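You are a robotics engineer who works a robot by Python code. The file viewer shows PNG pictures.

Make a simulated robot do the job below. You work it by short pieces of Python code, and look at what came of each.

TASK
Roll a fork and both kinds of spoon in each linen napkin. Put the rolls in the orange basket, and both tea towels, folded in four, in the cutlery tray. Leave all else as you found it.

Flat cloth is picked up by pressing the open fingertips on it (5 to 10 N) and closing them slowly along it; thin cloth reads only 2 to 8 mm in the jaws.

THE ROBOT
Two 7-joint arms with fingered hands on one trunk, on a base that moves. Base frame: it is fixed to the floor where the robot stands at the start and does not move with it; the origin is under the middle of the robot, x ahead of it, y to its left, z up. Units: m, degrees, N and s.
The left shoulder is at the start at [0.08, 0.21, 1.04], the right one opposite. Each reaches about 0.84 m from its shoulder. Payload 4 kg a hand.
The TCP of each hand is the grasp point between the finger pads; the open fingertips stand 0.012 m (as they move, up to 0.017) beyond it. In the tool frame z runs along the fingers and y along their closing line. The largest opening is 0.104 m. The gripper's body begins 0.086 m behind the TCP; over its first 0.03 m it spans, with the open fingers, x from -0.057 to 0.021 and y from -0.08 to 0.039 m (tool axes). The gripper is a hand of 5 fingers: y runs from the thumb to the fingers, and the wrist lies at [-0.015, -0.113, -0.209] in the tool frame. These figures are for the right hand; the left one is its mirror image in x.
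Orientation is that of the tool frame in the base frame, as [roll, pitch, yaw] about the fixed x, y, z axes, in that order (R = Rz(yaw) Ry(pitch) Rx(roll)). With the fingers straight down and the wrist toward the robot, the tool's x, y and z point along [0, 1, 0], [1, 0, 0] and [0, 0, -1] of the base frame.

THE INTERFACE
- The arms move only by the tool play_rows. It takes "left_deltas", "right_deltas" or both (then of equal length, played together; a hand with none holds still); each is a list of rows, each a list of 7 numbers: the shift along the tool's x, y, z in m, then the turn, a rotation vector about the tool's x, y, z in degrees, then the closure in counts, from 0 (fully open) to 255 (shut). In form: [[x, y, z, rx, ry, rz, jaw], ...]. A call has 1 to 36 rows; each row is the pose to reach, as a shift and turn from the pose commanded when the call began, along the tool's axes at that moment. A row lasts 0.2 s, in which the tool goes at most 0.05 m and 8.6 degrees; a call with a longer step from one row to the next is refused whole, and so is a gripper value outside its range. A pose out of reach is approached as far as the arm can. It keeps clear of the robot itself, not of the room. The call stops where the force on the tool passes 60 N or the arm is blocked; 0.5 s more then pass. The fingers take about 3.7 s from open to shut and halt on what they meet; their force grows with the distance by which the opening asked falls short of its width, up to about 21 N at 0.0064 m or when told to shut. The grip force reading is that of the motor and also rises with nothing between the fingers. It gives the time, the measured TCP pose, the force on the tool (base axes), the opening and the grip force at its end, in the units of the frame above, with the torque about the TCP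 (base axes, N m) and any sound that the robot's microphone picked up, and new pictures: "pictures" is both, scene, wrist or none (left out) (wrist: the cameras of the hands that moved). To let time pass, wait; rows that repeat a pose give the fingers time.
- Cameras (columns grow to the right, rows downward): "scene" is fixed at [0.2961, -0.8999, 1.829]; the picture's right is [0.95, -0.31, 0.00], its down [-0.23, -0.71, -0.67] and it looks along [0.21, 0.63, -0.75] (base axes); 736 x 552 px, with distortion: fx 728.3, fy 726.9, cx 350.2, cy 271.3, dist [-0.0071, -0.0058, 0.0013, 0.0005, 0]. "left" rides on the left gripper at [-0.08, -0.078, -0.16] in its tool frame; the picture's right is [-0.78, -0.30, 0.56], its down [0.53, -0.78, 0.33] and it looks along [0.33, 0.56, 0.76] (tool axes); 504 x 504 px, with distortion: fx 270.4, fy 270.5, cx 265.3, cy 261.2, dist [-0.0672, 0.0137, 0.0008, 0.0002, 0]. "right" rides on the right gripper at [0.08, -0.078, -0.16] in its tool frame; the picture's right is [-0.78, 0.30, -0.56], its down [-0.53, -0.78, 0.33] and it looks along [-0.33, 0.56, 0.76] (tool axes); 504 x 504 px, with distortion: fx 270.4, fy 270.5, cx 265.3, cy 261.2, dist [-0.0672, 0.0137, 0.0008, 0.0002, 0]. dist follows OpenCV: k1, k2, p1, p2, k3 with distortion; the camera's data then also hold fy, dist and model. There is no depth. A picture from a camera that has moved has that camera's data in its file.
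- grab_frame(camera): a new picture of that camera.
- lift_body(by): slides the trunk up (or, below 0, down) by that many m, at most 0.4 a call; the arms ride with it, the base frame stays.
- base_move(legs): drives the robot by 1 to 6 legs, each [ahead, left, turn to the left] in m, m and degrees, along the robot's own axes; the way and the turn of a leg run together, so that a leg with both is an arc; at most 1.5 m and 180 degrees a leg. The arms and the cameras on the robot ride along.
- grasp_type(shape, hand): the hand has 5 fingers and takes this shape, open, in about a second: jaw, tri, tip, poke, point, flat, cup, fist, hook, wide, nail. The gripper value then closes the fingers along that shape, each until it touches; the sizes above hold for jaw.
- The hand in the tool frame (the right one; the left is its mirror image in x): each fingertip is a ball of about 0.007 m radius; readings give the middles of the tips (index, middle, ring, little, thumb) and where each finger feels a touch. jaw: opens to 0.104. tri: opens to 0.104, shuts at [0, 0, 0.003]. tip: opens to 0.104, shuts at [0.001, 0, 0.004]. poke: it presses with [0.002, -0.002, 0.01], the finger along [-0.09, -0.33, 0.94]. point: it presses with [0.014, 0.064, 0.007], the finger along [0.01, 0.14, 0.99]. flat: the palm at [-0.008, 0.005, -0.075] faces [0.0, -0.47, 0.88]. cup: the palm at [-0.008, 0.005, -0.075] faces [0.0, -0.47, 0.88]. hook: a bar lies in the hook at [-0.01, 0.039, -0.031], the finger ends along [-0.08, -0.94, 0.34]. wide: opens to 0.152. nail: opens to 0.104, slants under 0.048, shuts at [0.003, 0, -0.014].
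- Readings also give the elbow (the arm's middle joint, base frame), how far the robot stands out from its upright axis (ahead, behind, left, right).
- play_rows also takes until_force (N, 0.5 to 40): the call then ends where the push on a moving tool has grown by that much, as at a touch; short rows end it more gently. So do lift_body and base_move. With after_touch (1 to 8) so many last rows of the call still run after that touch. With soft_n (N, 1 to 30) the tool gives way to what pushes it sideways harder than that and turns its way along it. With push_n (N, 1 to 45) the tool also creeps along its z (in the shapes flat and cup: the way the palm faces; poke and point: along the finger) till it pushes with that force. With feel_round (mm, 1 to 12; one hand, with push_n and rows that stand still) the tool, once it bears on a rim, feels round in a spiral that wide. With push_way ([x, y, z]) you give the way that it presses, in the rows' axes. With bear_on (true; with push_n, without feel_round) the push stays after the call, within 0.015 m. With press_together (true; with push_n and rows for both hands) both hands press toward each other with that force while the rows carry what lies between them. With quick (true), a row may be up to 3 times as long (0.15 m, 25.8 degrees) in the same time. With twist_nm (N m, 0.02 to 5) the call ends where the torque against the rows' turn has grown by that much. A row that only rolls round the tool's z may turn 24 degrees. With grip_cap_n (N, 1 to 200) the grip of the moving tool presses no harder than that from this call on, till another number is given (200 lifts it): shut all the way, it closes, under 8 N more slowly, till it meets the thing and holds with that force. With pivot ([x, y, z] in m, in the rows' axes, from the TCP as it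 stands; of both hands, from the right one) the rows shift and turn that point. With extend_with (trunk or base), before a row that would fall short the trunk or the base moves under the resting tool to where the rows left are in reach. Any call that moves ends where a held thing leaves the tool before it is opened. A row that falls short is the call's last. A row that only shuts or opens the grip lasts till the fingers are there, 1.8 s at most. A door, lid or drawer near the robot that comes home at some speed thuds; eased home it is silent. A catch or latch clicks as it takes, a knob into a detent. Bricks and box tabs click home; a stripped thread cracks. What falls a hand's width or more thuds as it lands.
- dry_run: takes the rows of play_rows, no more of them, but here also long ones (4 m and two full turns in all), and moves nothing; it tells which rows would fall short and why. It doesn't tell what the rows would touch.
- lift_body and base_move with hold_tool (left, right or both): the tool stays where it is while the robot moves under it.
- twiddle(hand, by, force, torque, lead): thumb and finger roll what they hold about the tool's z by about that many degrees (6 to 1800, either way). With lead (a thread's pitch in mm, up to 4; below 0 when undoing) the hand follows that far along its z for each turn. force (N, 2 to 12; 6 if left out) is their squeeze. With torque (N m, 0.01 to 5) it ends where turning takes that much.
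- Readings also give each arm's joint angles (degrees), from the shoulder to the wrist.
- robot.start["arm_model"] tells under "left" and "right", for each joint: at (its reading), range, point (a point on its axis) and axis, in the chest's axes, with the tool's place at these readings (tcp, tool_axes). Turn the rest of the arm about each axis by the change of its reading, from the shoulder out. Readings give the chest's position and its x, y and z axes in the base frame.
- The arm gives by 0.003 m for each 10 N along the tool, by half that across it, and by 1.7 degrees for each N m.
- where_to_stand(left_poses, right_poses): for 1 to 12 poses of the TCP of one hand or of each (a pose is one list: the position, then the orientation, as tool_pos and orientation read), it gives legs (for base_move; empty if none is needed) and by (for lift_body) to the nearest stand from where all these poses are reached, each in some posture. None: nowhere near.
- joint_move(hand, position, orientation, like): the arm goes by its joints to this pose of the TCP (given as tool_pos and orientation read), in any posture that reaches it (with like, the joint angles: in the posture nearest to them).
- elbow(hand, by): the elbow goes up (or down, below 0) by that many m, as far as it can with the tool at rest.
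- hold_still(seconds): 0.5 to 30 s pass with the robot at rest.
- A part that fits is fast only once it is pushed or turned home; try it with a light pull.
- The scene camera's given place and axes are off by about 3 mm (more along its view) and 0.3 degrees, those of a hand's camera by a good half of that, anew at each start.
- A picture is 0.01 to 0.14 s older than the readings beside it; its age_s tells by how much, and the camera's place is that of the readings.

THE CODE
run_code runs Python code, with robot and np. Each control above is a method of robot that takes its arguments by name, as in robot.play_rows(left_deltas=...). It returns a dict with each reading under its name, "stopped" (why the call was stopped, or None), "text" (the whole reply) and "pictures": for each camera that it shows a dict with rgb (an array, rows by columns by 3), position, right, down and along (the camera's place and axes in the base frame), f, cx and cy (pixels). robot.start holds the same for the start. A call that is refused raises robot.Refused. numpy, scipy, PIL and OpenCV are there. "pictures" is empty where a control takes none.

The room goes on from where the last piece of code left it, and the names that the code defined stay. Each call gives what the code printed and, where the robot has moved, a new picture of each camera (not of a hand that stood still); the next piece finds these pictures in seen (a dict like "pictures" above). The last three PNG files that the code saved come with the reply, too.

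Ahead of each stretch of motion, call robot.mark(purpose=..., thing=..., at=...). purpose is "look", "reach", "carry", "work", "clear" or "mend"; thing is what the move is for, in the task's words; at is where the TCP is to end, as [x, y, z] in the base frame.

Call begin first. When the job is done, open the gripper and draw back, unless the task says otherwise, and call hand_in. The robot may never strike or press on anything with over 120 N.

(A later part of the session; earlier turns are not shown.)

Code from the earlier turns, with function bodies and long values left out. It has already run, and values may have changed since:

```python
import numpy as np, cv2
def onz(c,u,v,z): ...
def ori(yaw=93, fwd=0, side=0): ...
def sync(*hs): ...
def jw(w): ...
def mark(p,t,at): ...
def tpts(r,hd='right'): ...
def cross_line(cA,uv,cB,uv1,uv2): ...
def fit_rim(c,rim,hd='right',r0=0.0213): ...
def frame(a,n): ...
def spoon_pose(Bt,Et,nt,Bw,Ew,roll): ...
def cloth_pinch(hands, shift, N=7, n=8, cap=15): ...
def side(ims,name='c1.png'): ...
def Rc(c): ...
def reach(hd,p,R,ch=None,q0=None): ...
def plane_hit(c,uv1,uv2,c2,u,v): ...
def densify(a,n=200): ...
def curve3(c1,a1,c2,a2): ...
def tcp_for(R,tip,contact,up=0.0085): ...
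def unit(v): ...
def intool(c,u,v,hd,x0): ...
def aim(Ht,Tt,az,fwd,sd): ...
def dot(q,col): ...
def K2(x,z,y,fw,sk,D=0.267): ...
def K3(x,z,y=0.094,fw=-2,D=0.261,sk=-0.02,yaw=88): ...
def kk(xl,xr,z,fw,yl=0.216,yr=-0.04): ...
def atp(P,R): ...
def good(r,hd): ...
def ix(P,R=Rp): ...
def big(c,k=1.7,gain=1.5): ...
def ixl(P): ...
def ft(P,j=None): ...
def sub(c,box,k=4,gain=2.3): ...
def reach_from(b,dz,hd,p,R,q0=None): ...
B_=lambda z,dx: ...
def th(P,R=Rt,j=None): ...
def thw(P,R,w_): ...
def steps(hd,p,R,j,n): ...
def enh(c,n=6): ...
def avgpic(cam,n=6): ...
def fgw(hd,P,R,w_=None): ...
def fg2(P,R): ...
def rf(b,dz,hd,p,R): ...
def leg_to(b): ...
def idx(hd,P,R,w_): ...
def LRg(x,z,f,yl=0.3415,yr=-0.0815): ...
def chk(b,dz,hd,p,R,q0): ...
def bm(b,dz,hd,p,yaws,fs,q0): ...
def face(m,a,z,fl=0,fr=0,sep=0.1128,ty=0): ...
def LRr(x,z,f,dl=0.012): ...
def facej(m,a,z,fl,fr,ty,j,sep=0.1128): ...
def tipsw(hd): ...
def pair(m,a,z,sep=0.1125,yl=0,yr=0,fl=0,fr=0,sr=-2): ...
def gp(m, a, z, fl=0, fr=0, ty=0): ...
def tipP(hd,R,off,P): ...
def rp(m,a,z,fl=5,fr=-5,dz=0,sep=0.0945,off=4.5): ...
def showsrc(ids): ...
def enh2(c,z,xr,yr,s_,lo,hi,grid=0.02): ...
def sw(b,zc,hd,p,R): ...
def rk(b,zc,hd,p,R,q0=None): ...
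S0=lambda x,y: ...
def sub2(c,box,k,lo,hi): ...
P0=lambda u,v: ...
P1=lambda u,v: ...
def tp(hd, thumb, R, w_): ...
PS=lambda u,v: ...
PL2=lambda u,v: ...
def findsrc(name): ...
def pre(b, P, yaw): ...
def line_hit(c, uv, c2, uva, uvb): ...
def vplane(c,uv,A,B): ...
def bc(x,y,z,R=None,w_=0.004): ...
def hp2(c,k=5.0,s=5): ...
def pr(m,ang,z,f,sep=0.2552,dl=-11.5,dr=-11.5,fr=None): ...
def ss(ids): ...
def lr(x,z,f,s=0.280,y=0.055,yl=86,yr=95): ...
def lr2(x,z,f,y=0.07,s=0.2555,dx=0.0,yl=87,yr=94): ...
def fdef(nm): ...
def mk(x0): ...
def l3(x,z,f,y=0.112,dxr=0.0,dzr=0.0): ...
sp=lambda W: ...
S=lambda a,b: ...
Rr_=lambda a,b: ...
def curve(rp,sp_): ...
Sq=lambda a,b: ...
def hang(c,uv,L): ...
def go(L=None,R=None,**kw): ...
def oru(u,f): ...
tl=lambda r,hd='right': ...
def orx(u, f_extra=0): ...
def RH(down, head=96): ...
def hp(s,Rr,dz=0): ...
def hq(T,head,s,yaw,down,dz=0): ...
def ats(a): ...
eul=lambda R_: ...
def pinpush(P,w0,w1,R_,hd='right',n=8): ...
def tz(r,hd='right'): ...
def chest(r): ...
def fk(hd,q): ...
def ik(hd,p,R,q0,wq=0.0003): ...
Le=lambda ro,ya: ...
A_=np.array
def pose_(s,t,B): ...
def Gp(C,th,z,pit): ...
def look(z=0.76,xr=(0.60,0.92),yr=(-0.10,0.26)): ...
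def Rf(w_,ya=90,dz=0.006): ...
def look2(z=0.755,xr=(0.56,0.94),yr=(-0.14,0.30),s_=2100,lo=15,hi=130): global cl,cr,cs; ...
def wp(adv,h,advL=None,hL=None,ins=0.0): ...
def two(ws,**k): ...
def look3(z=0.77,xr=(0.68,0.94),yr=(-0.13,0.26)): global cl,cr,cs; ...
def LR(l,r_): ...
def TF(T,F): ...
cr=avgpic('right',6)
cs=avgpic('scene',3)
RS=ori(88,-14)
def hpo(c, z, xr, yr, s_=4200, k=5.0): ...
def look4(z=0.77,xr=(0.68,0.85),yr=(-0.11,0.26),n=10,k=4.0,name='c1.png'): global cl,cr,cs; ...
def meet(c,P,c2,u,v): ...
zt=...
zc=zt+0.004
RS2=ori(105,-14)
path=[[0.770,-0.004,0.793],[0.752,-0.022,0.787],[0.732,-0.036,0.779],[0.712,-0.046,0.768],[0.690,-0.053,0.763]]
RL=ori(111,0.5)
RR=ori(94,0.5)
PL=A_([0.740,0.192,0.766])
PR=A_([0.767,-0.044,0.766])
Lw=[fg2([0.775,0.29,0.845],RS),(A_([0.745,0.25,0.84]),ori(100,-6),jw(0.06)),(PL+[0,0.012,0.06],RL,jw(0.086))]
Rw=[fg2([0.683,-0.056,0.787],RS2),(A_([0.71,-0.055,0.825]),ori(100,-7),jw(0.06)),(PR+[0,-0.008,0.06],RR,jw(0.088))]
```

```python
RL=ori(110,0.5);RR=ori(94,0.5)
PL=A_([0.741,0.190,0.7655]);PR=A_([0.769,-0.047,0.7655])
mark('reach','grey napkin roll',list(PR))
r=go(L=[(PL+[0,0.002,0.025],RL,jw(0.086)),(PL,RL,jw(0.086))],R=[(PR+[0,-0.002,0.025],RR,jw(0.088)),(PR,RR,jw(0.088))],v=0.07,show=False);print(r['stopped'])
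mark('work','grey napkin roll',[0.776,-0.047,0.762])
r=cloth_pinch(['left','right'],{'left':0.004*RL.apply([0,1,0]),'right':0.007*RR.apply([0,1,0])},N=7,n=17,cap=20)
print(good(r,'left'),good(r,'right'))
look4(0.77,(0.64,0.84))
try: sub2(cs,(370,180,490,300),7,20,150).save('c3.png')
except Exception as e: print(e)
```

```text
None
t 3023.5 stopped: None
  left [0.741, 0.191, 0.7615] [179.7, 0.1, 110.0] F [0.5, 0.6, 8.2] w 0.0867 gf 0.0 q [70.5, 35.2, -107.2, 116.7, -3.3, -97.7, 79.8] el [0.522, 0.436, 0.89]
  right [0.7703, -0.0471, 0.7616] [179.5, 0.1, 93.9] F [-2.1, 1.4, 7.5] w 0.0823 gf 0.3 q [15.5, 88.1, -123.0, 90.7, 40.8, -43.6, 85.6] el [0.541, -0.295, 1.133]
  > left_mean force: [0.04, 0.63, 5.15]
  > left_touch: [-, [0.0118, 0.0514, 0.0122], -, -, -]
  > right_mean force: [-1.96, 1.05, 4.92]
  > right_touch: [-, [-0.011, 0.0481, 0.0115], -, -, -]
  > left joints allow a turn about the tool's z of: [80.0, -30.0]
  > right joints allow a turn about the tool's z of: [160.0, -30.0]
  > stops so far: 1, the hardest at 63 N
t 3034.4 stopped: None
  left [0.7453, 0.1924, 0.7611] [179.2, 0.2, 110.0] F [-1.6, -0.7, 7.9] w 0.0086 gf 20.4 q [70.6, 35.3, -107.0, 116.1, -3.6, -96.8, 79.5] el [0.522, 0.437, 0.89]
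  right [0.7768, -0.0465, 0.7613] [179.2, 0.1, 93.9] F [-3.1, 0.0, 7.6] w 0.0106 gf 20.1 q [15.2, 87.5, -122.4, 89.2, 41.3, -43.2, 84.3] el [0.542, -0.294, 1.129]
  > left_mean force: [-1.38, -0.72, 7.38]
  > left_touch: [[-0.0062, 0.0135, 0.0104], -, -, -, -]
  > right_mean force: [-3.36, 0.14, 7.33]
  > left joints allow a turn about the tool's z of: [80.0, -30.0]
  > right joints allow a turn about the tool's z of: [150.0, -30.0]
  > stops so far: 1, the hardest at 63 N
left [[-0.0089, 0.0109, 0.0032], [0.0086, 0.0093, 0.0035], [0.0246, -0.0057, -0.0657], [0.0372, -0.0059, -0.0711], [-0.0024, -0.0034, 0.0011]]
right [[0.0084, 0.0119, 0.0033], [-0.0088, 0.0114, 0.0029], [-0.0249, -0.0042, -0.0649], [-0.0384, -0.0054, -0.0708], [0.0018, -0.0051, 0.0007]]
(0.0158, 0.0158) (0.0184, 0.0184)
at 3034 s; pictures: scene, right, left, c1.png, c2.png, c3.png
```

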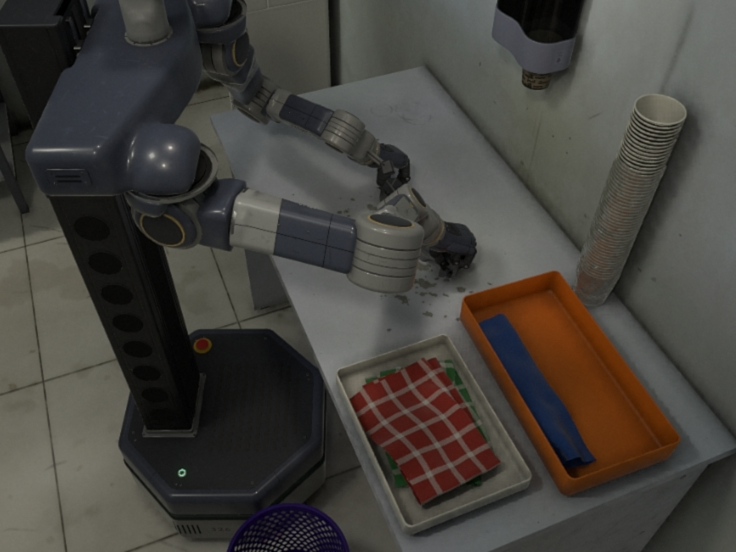

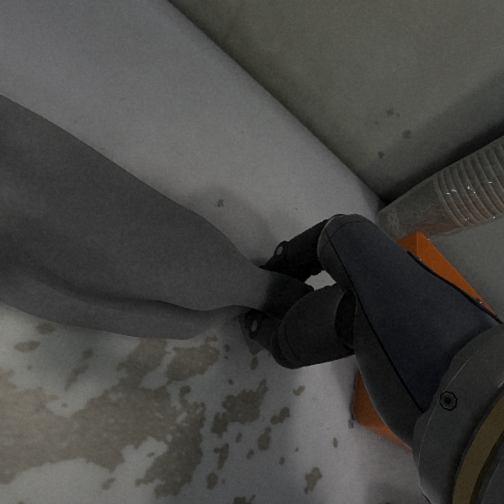

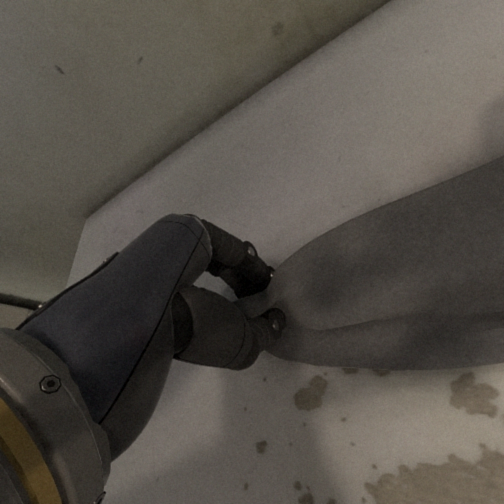

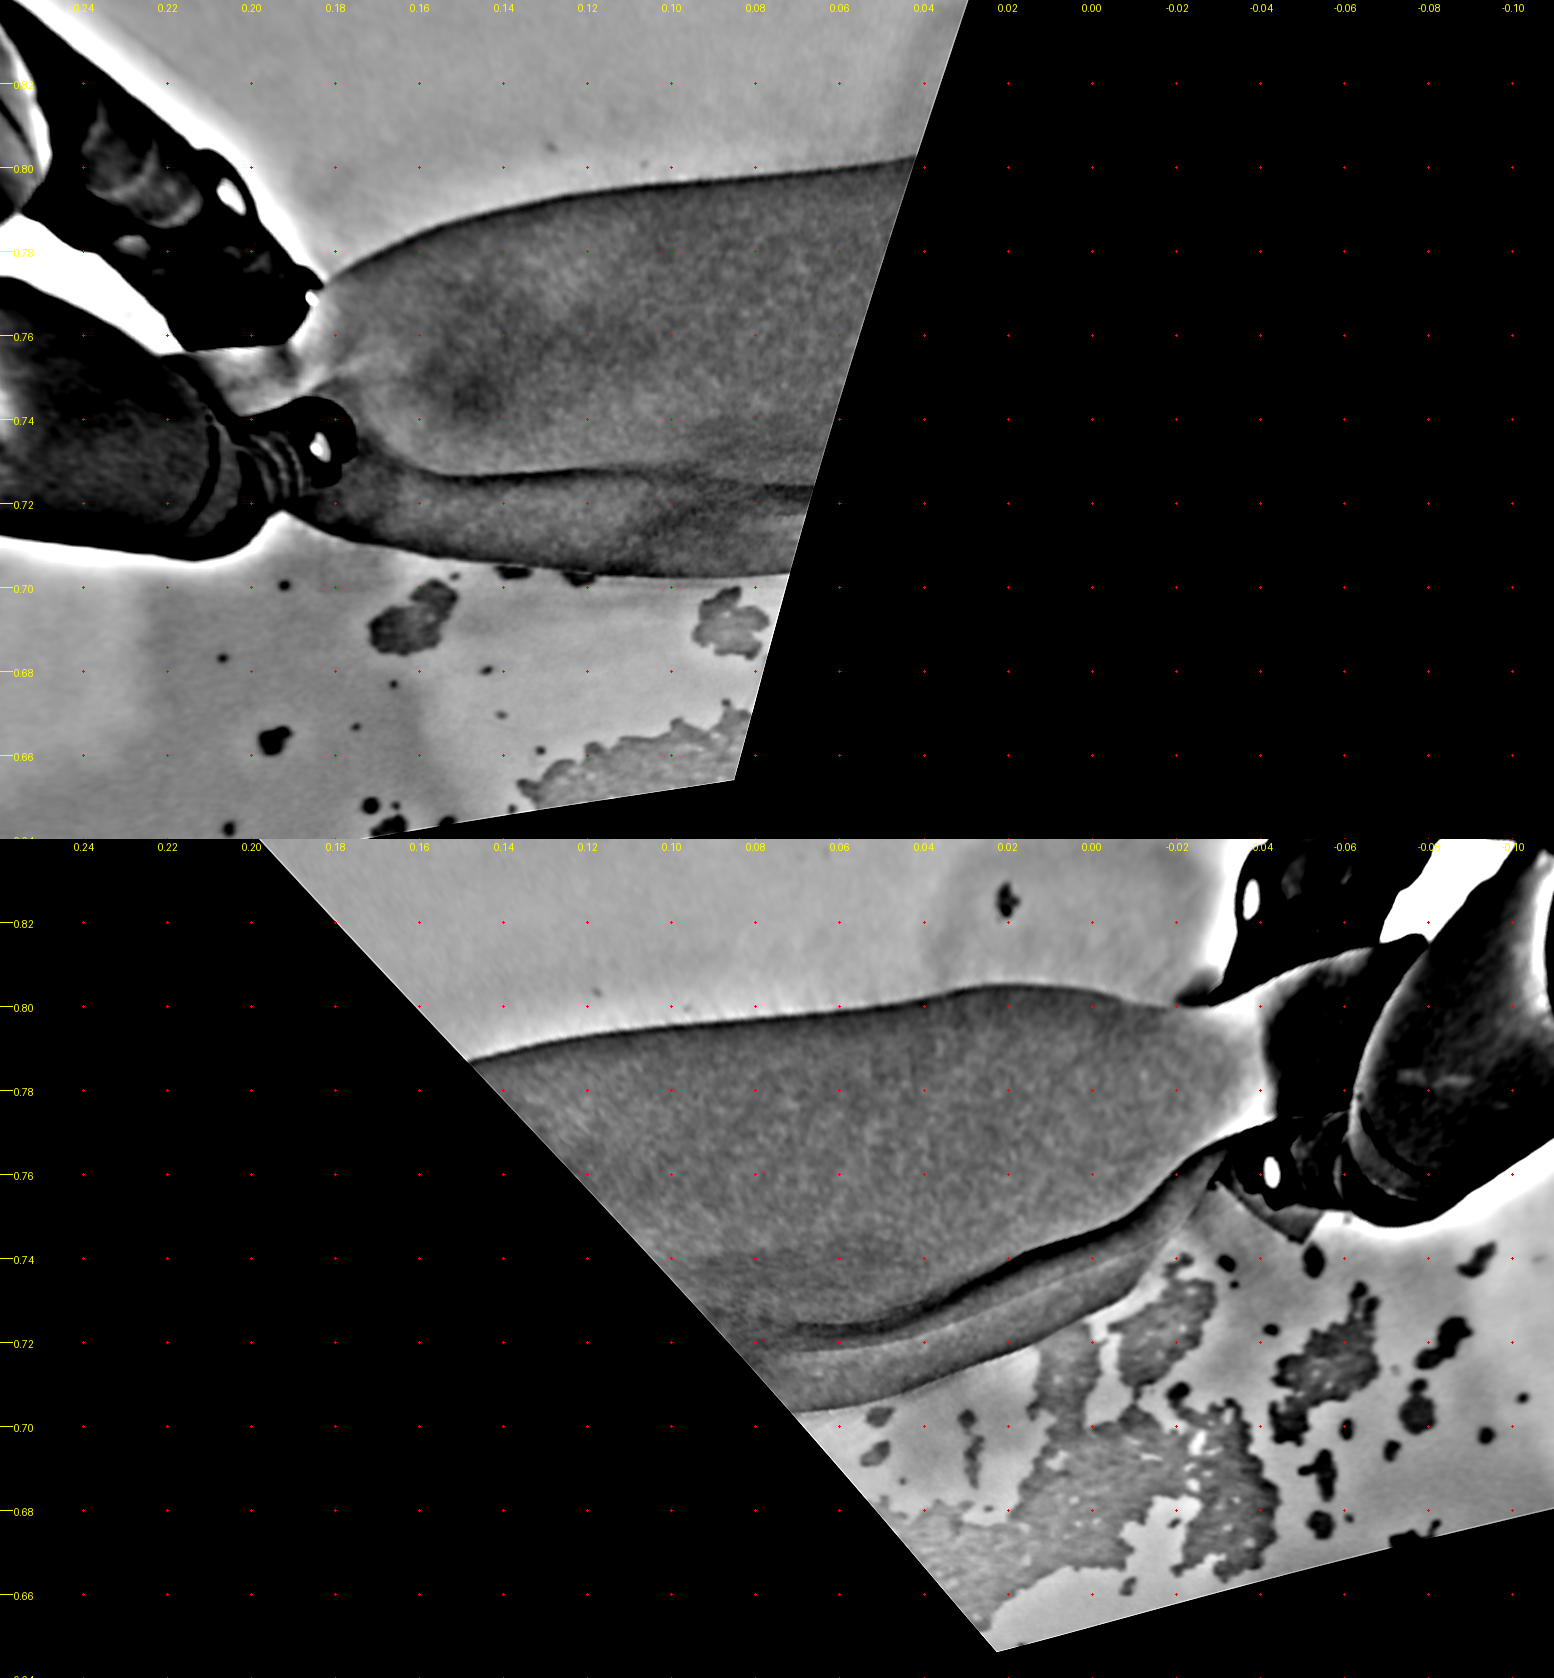

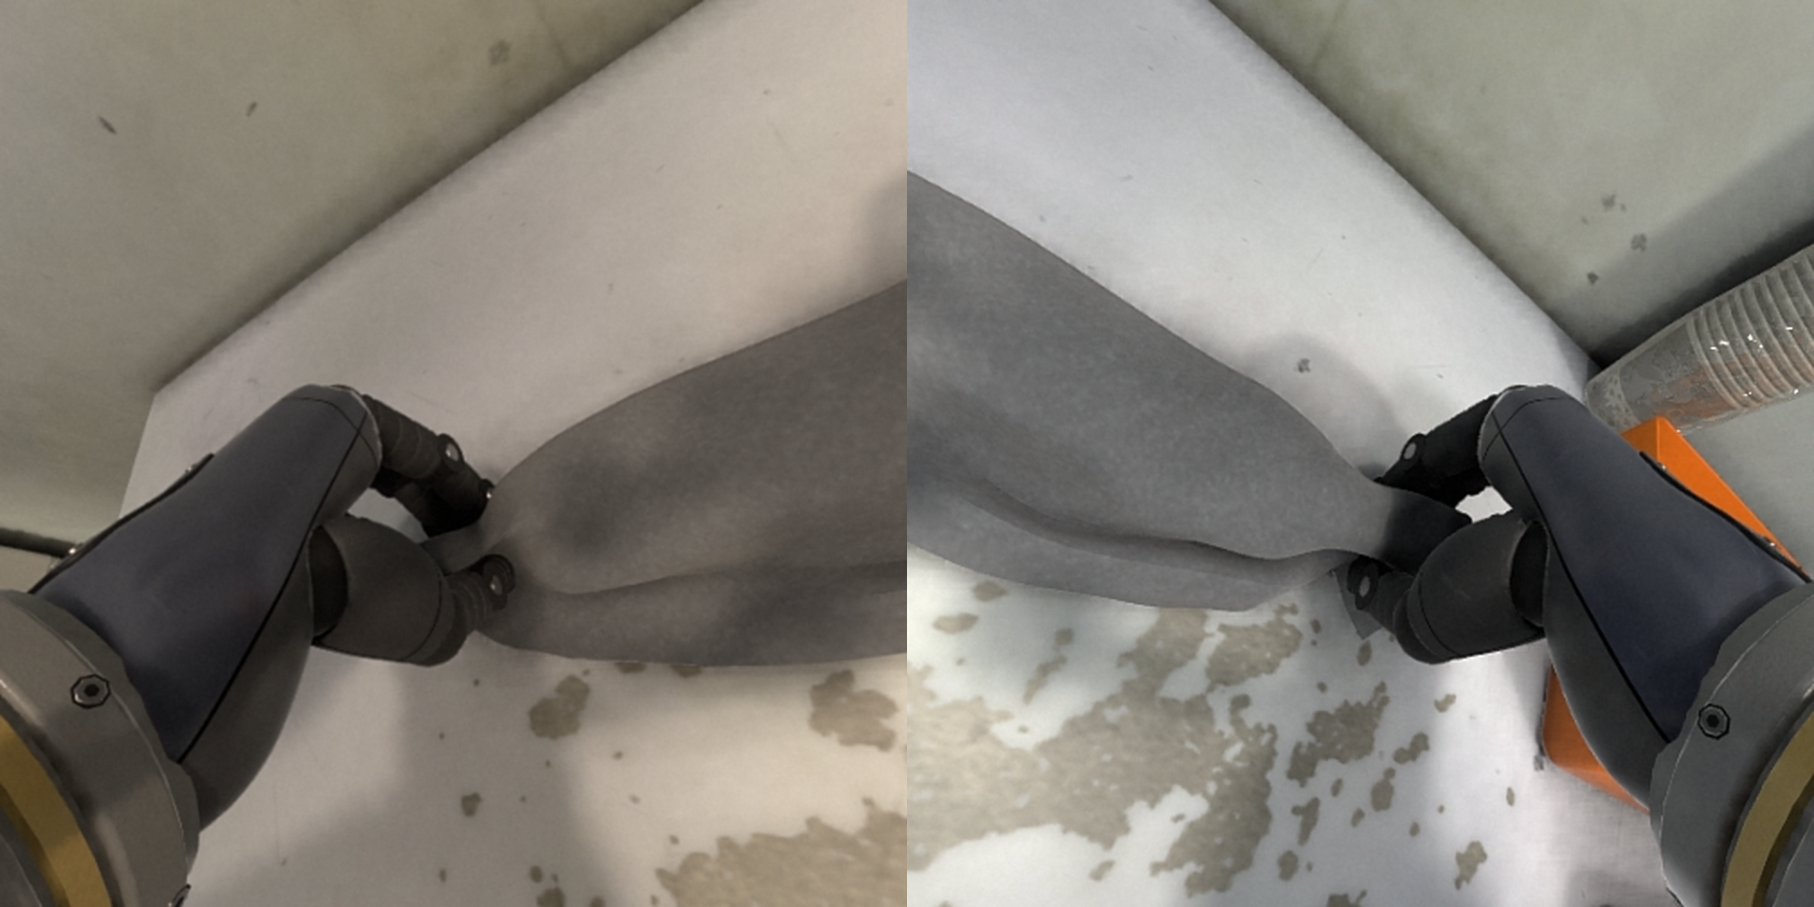

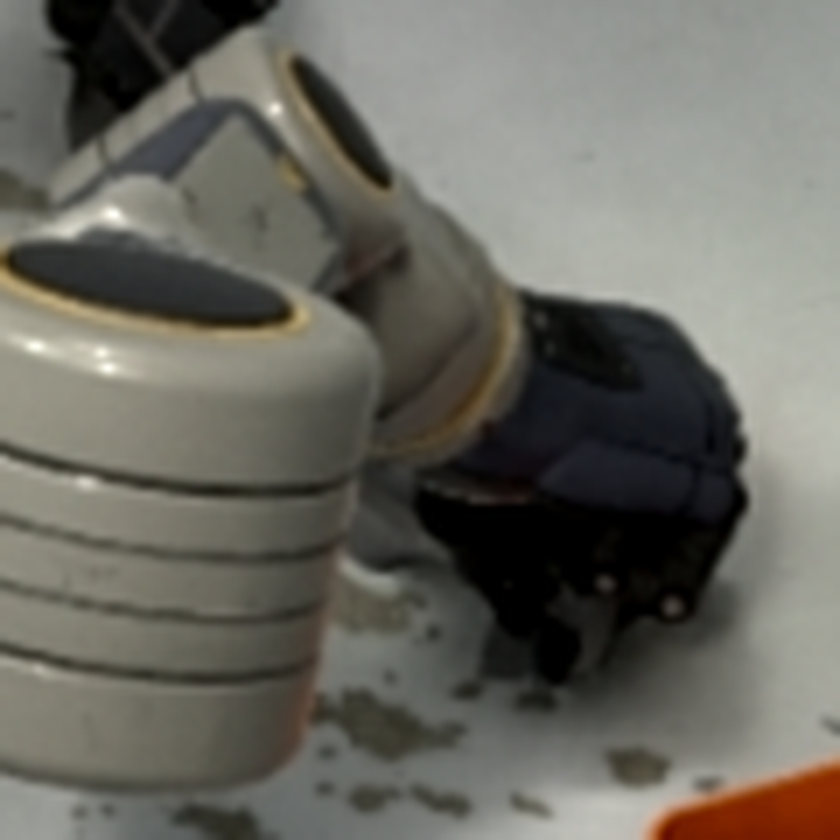

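```python
mark('carry','grey napkin roll',[0.777,-0.043,0.822])
m0=(0.762,0.073)
r=two([pr(m0,97.5,0.785,0,0.238,11,-3.5),pr(m0,97.5,0.828,-1,0.233,6,-3.5)],v=0.06)
sync('left','right')
look4(0.79,(0.66,0.85),n=6)
try: sub2(cs,(370,150,510,300),6,20,150).save('c3.png')
except Exception as e: print(e)
```

```text
t 3036.3 stopped: None
  left [0.7471, 0.1878, 0.8241] [-178.7, -0.4, 103.4] F [-0.3, -0.5, -1.3] w 0.0081 gf 20.1 q [61.4, 39.6, -89.9, 123.2, 7.4, -106.2, 68.9] el [0.554, 0.43, 0.897]
  right [0.7777, -0.0424, 0.8239] [-179.0, 0.0, 93.9] F [-2.3, 0.8, -1.8] w 0.0092 gf 20.4 q [15.8, 97.8, -117.7, 93.6, 56.4, -45.8, 77.0] el [0.536, -0.295, 1.179]
  > left joints allow a turn about the tool's z of: [250.0, -10.0]
  > right joints allow a turn about the tool's z of: [150.0, -20.0]
  > stops so far: 1, the hardest at 63 N
(0.0158, 0.0158) (0.0176, 0.0176)
at 3037 s; pictures: scene, right, left, c1.png, c2.png, c3.png
```

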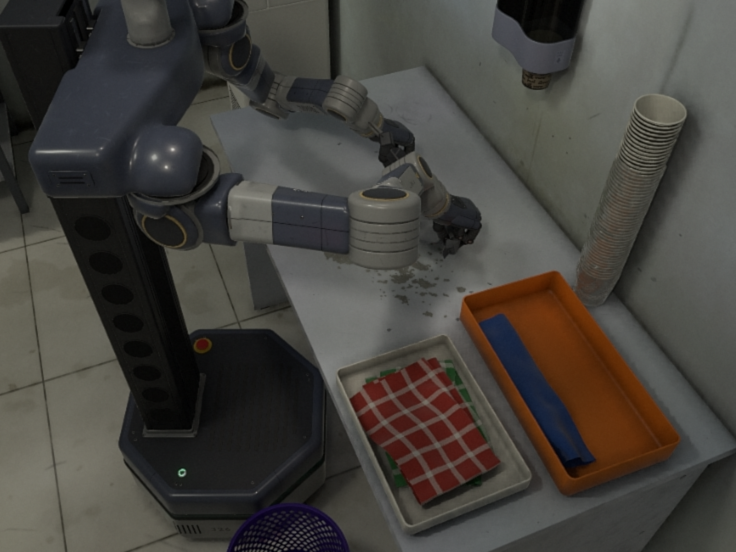

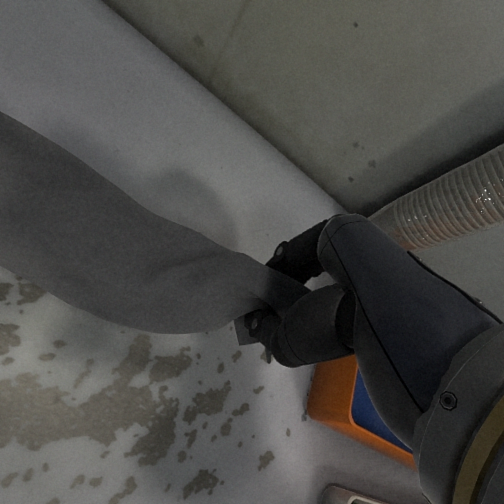

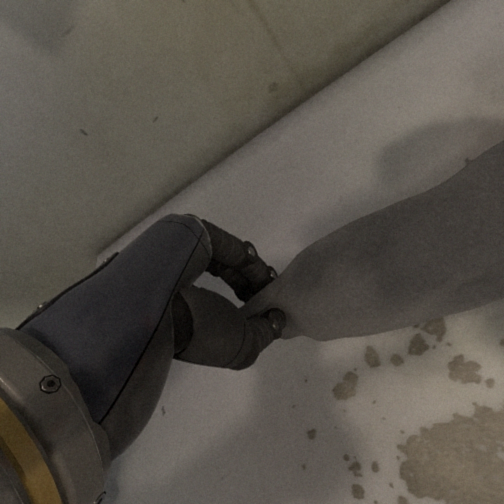

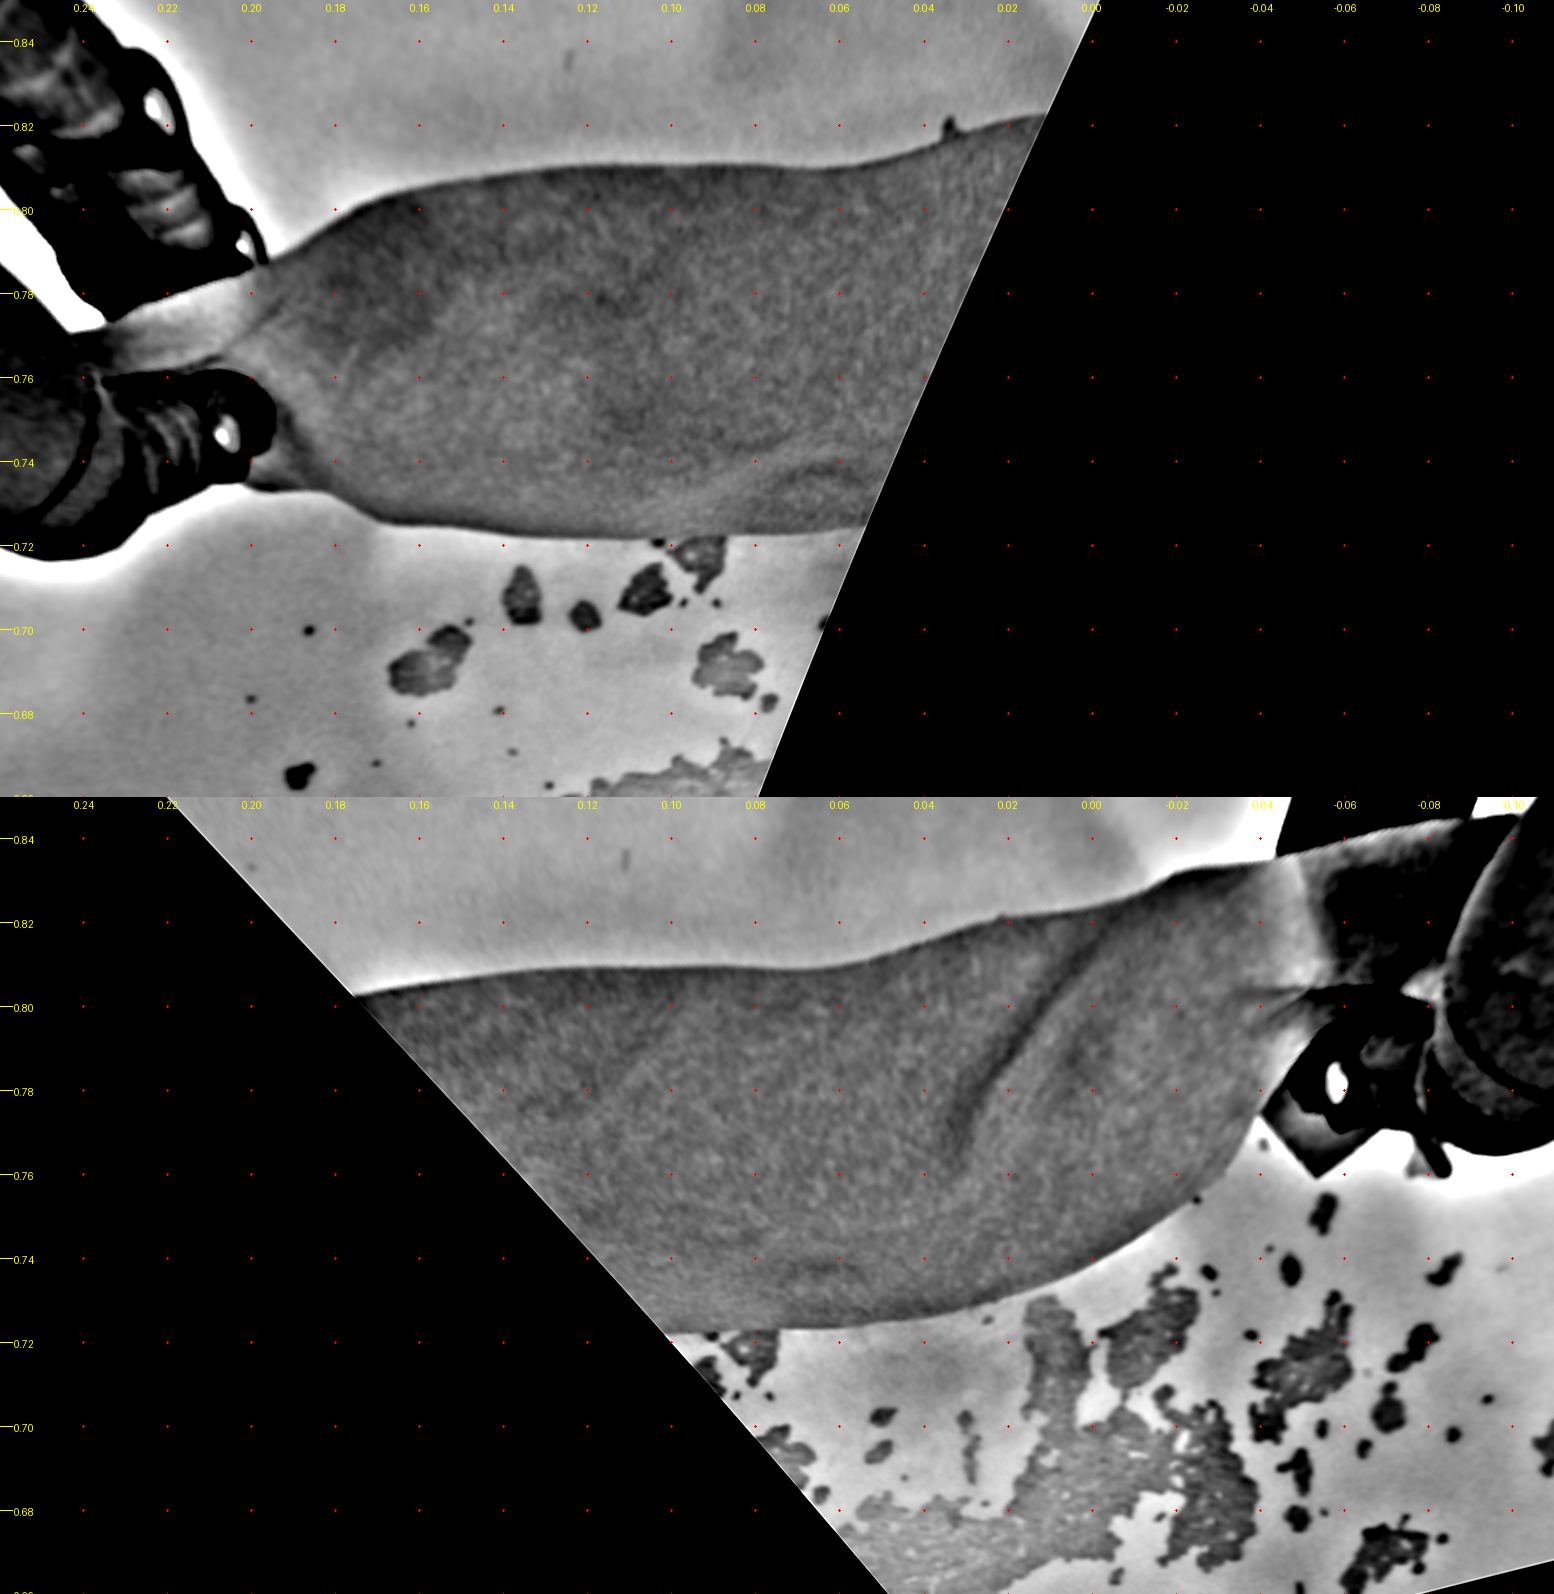

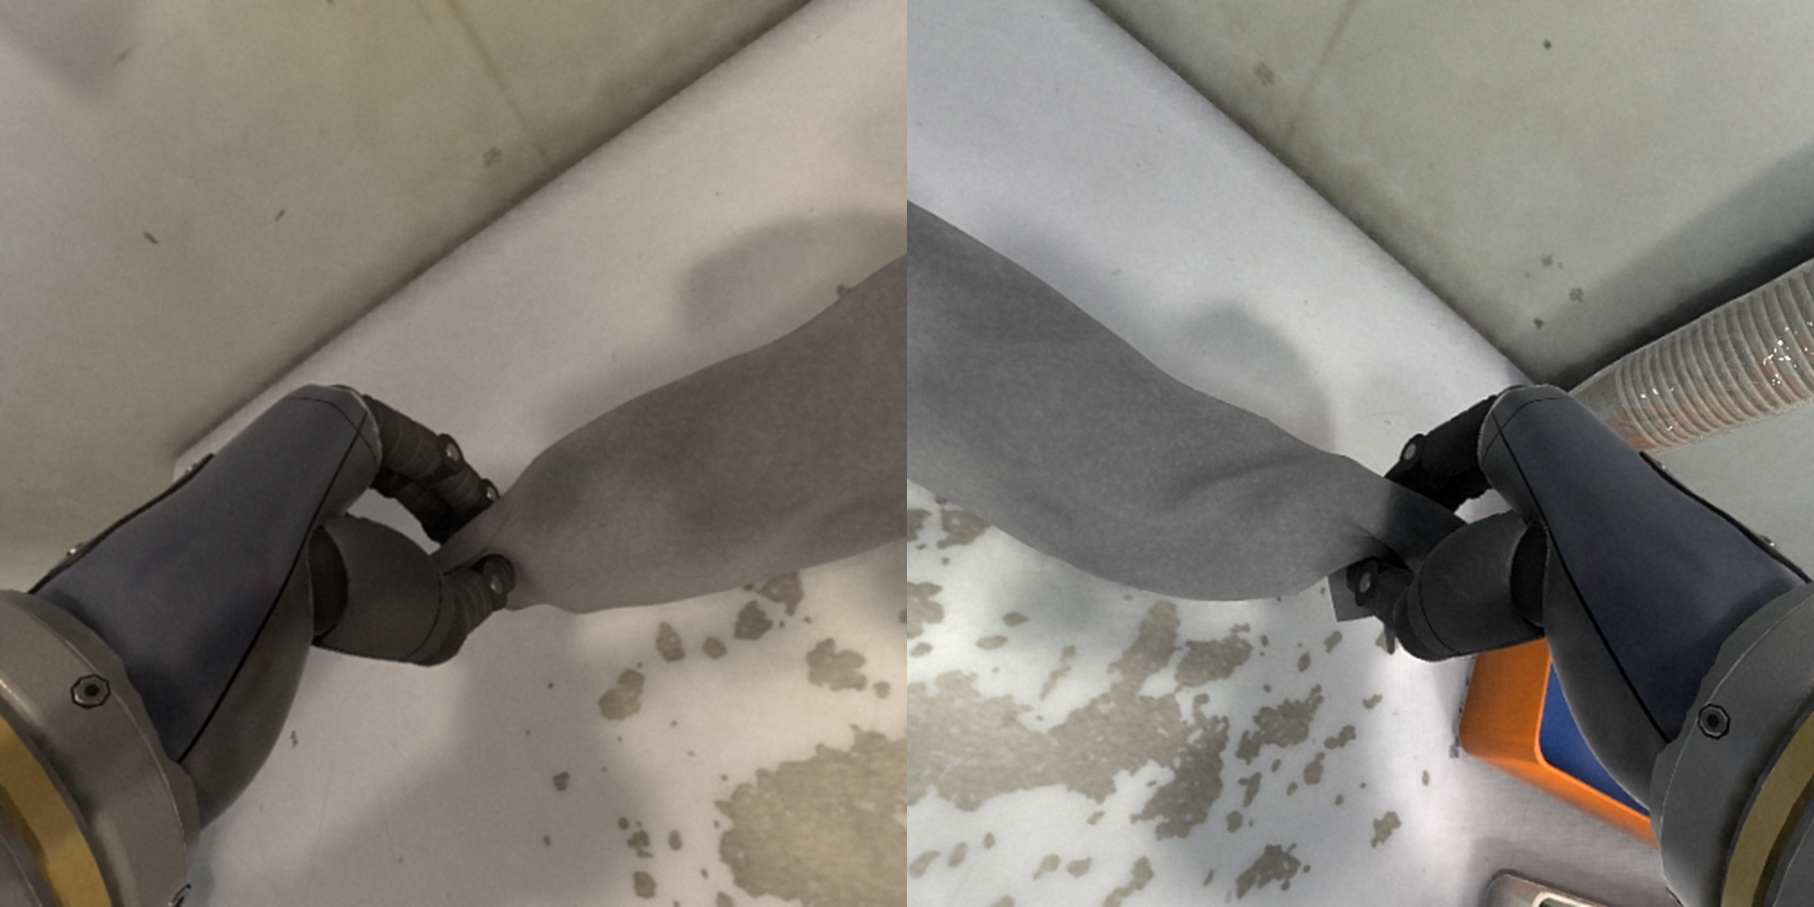

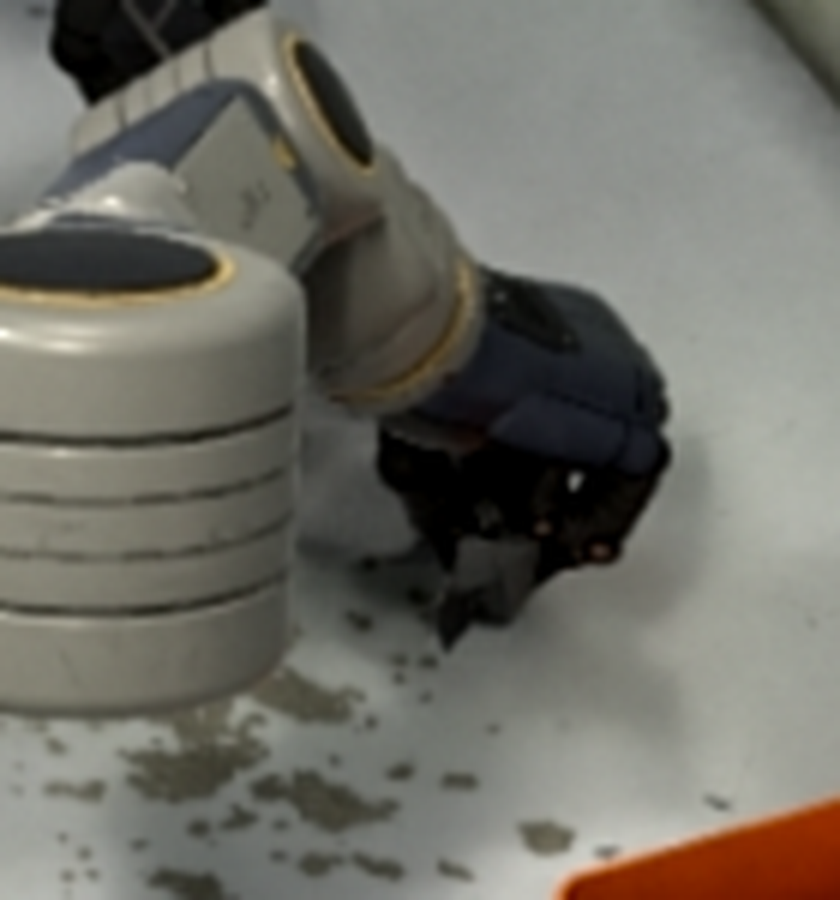

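```python
import io,contextlib
S_=0.233
def mk(f4,f5,f6):
    return [pr((0.765,0.06),97,0.875,-1,S_,5,-4),pr((0.785,-0.01),96,0.917,0,S_,2,-5),pr((0.82,-0.13),94,0.926,2,S_,-2,-7),
        pr((0.86,-0.265),92,0.922,f4,S_,-6,-9),pr((0.888,-0.342),91.5,0.895,f5,S_,-8,-11),pr((0.90,-0.347),91.5,0.84,f6,S_,-9,-11.5)]
ok=False
for fs in [(9,17,22),(14,22,25)]:
    ws=mk(*fs);buf=io.StringIO()
    with contextlib.redirect_stdout(buf):
        rr=go(L=[w[0] for w in ws],R=[w[1] for w in ws],v=0.16,dry=True)
    print(fs,buf.getvalue()[:500])
    if 'every row' in buf.getvalue():ok=True;break
if ok:
    mark('carry','grey napkin roll',[0.903,-0.463,0.84])
    r=two(ws,v=0.16)
    look4(0.79,(0.76,0.96),(-0.54,-0.17),n=4)
    try: sub2(cs,(440,220,700,500),4,10,170).save('c3.png')
    except Exception as e: print(e)
```

```text
(9, 17, 22) 18 rows; every row is in reach
left fingertips at the last pose, as now bent (base frame): [[0.906, -0.241, 0.844], [0.908, -0.223, 0.843], [0.87, -0.202, 0.901], [0.87, -0.19, 0.906], [0.893, -0.232, 0.84]]
right fingertips at the last pose, as now bent (base frame): [[0.915, -0.457, 0.842], [0.909, -0.475, 0.842], [0.87, -0.483, 0.899], [0.866, -0.494, 0.904], [0.897, -0.46, 0.837]]

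t 3043.9 stopped: None
  left [0.8963, -0.2299, 0.8423] [157.8, 0.2, 82.5] F [-1.3, 0.7, -0.7] w 0.0079 gf 19.7 q [-24.7, 75.1, -87.5, 31.8, 18.6, -64.9, 88.9] el [0.656, 0.102, 1.051]
  right [0.9029, -0.4636, 0.8409] [158.1, 0.3, 80.1] F [-2.1, 0.9, -1.8] w 0.0092 gf 20.0 q [41.7, 74.8, -89.7, 41.6, 96.4, -20.8, -19.8] el [0.429, -0.376, 1.05]
  > left joints allow a turn about the tool's z of: [60.0, -20.0]
  > right joints allow a turn about the tool's z of: [0.0, 0.0]
  > stops so far: 1, the hardest at 63 N
(0.017, 0.017) (0.0169, 0.0169)
at 3044 s; pictures: scene, right, left, c1.png, c2.png, c3.png
```

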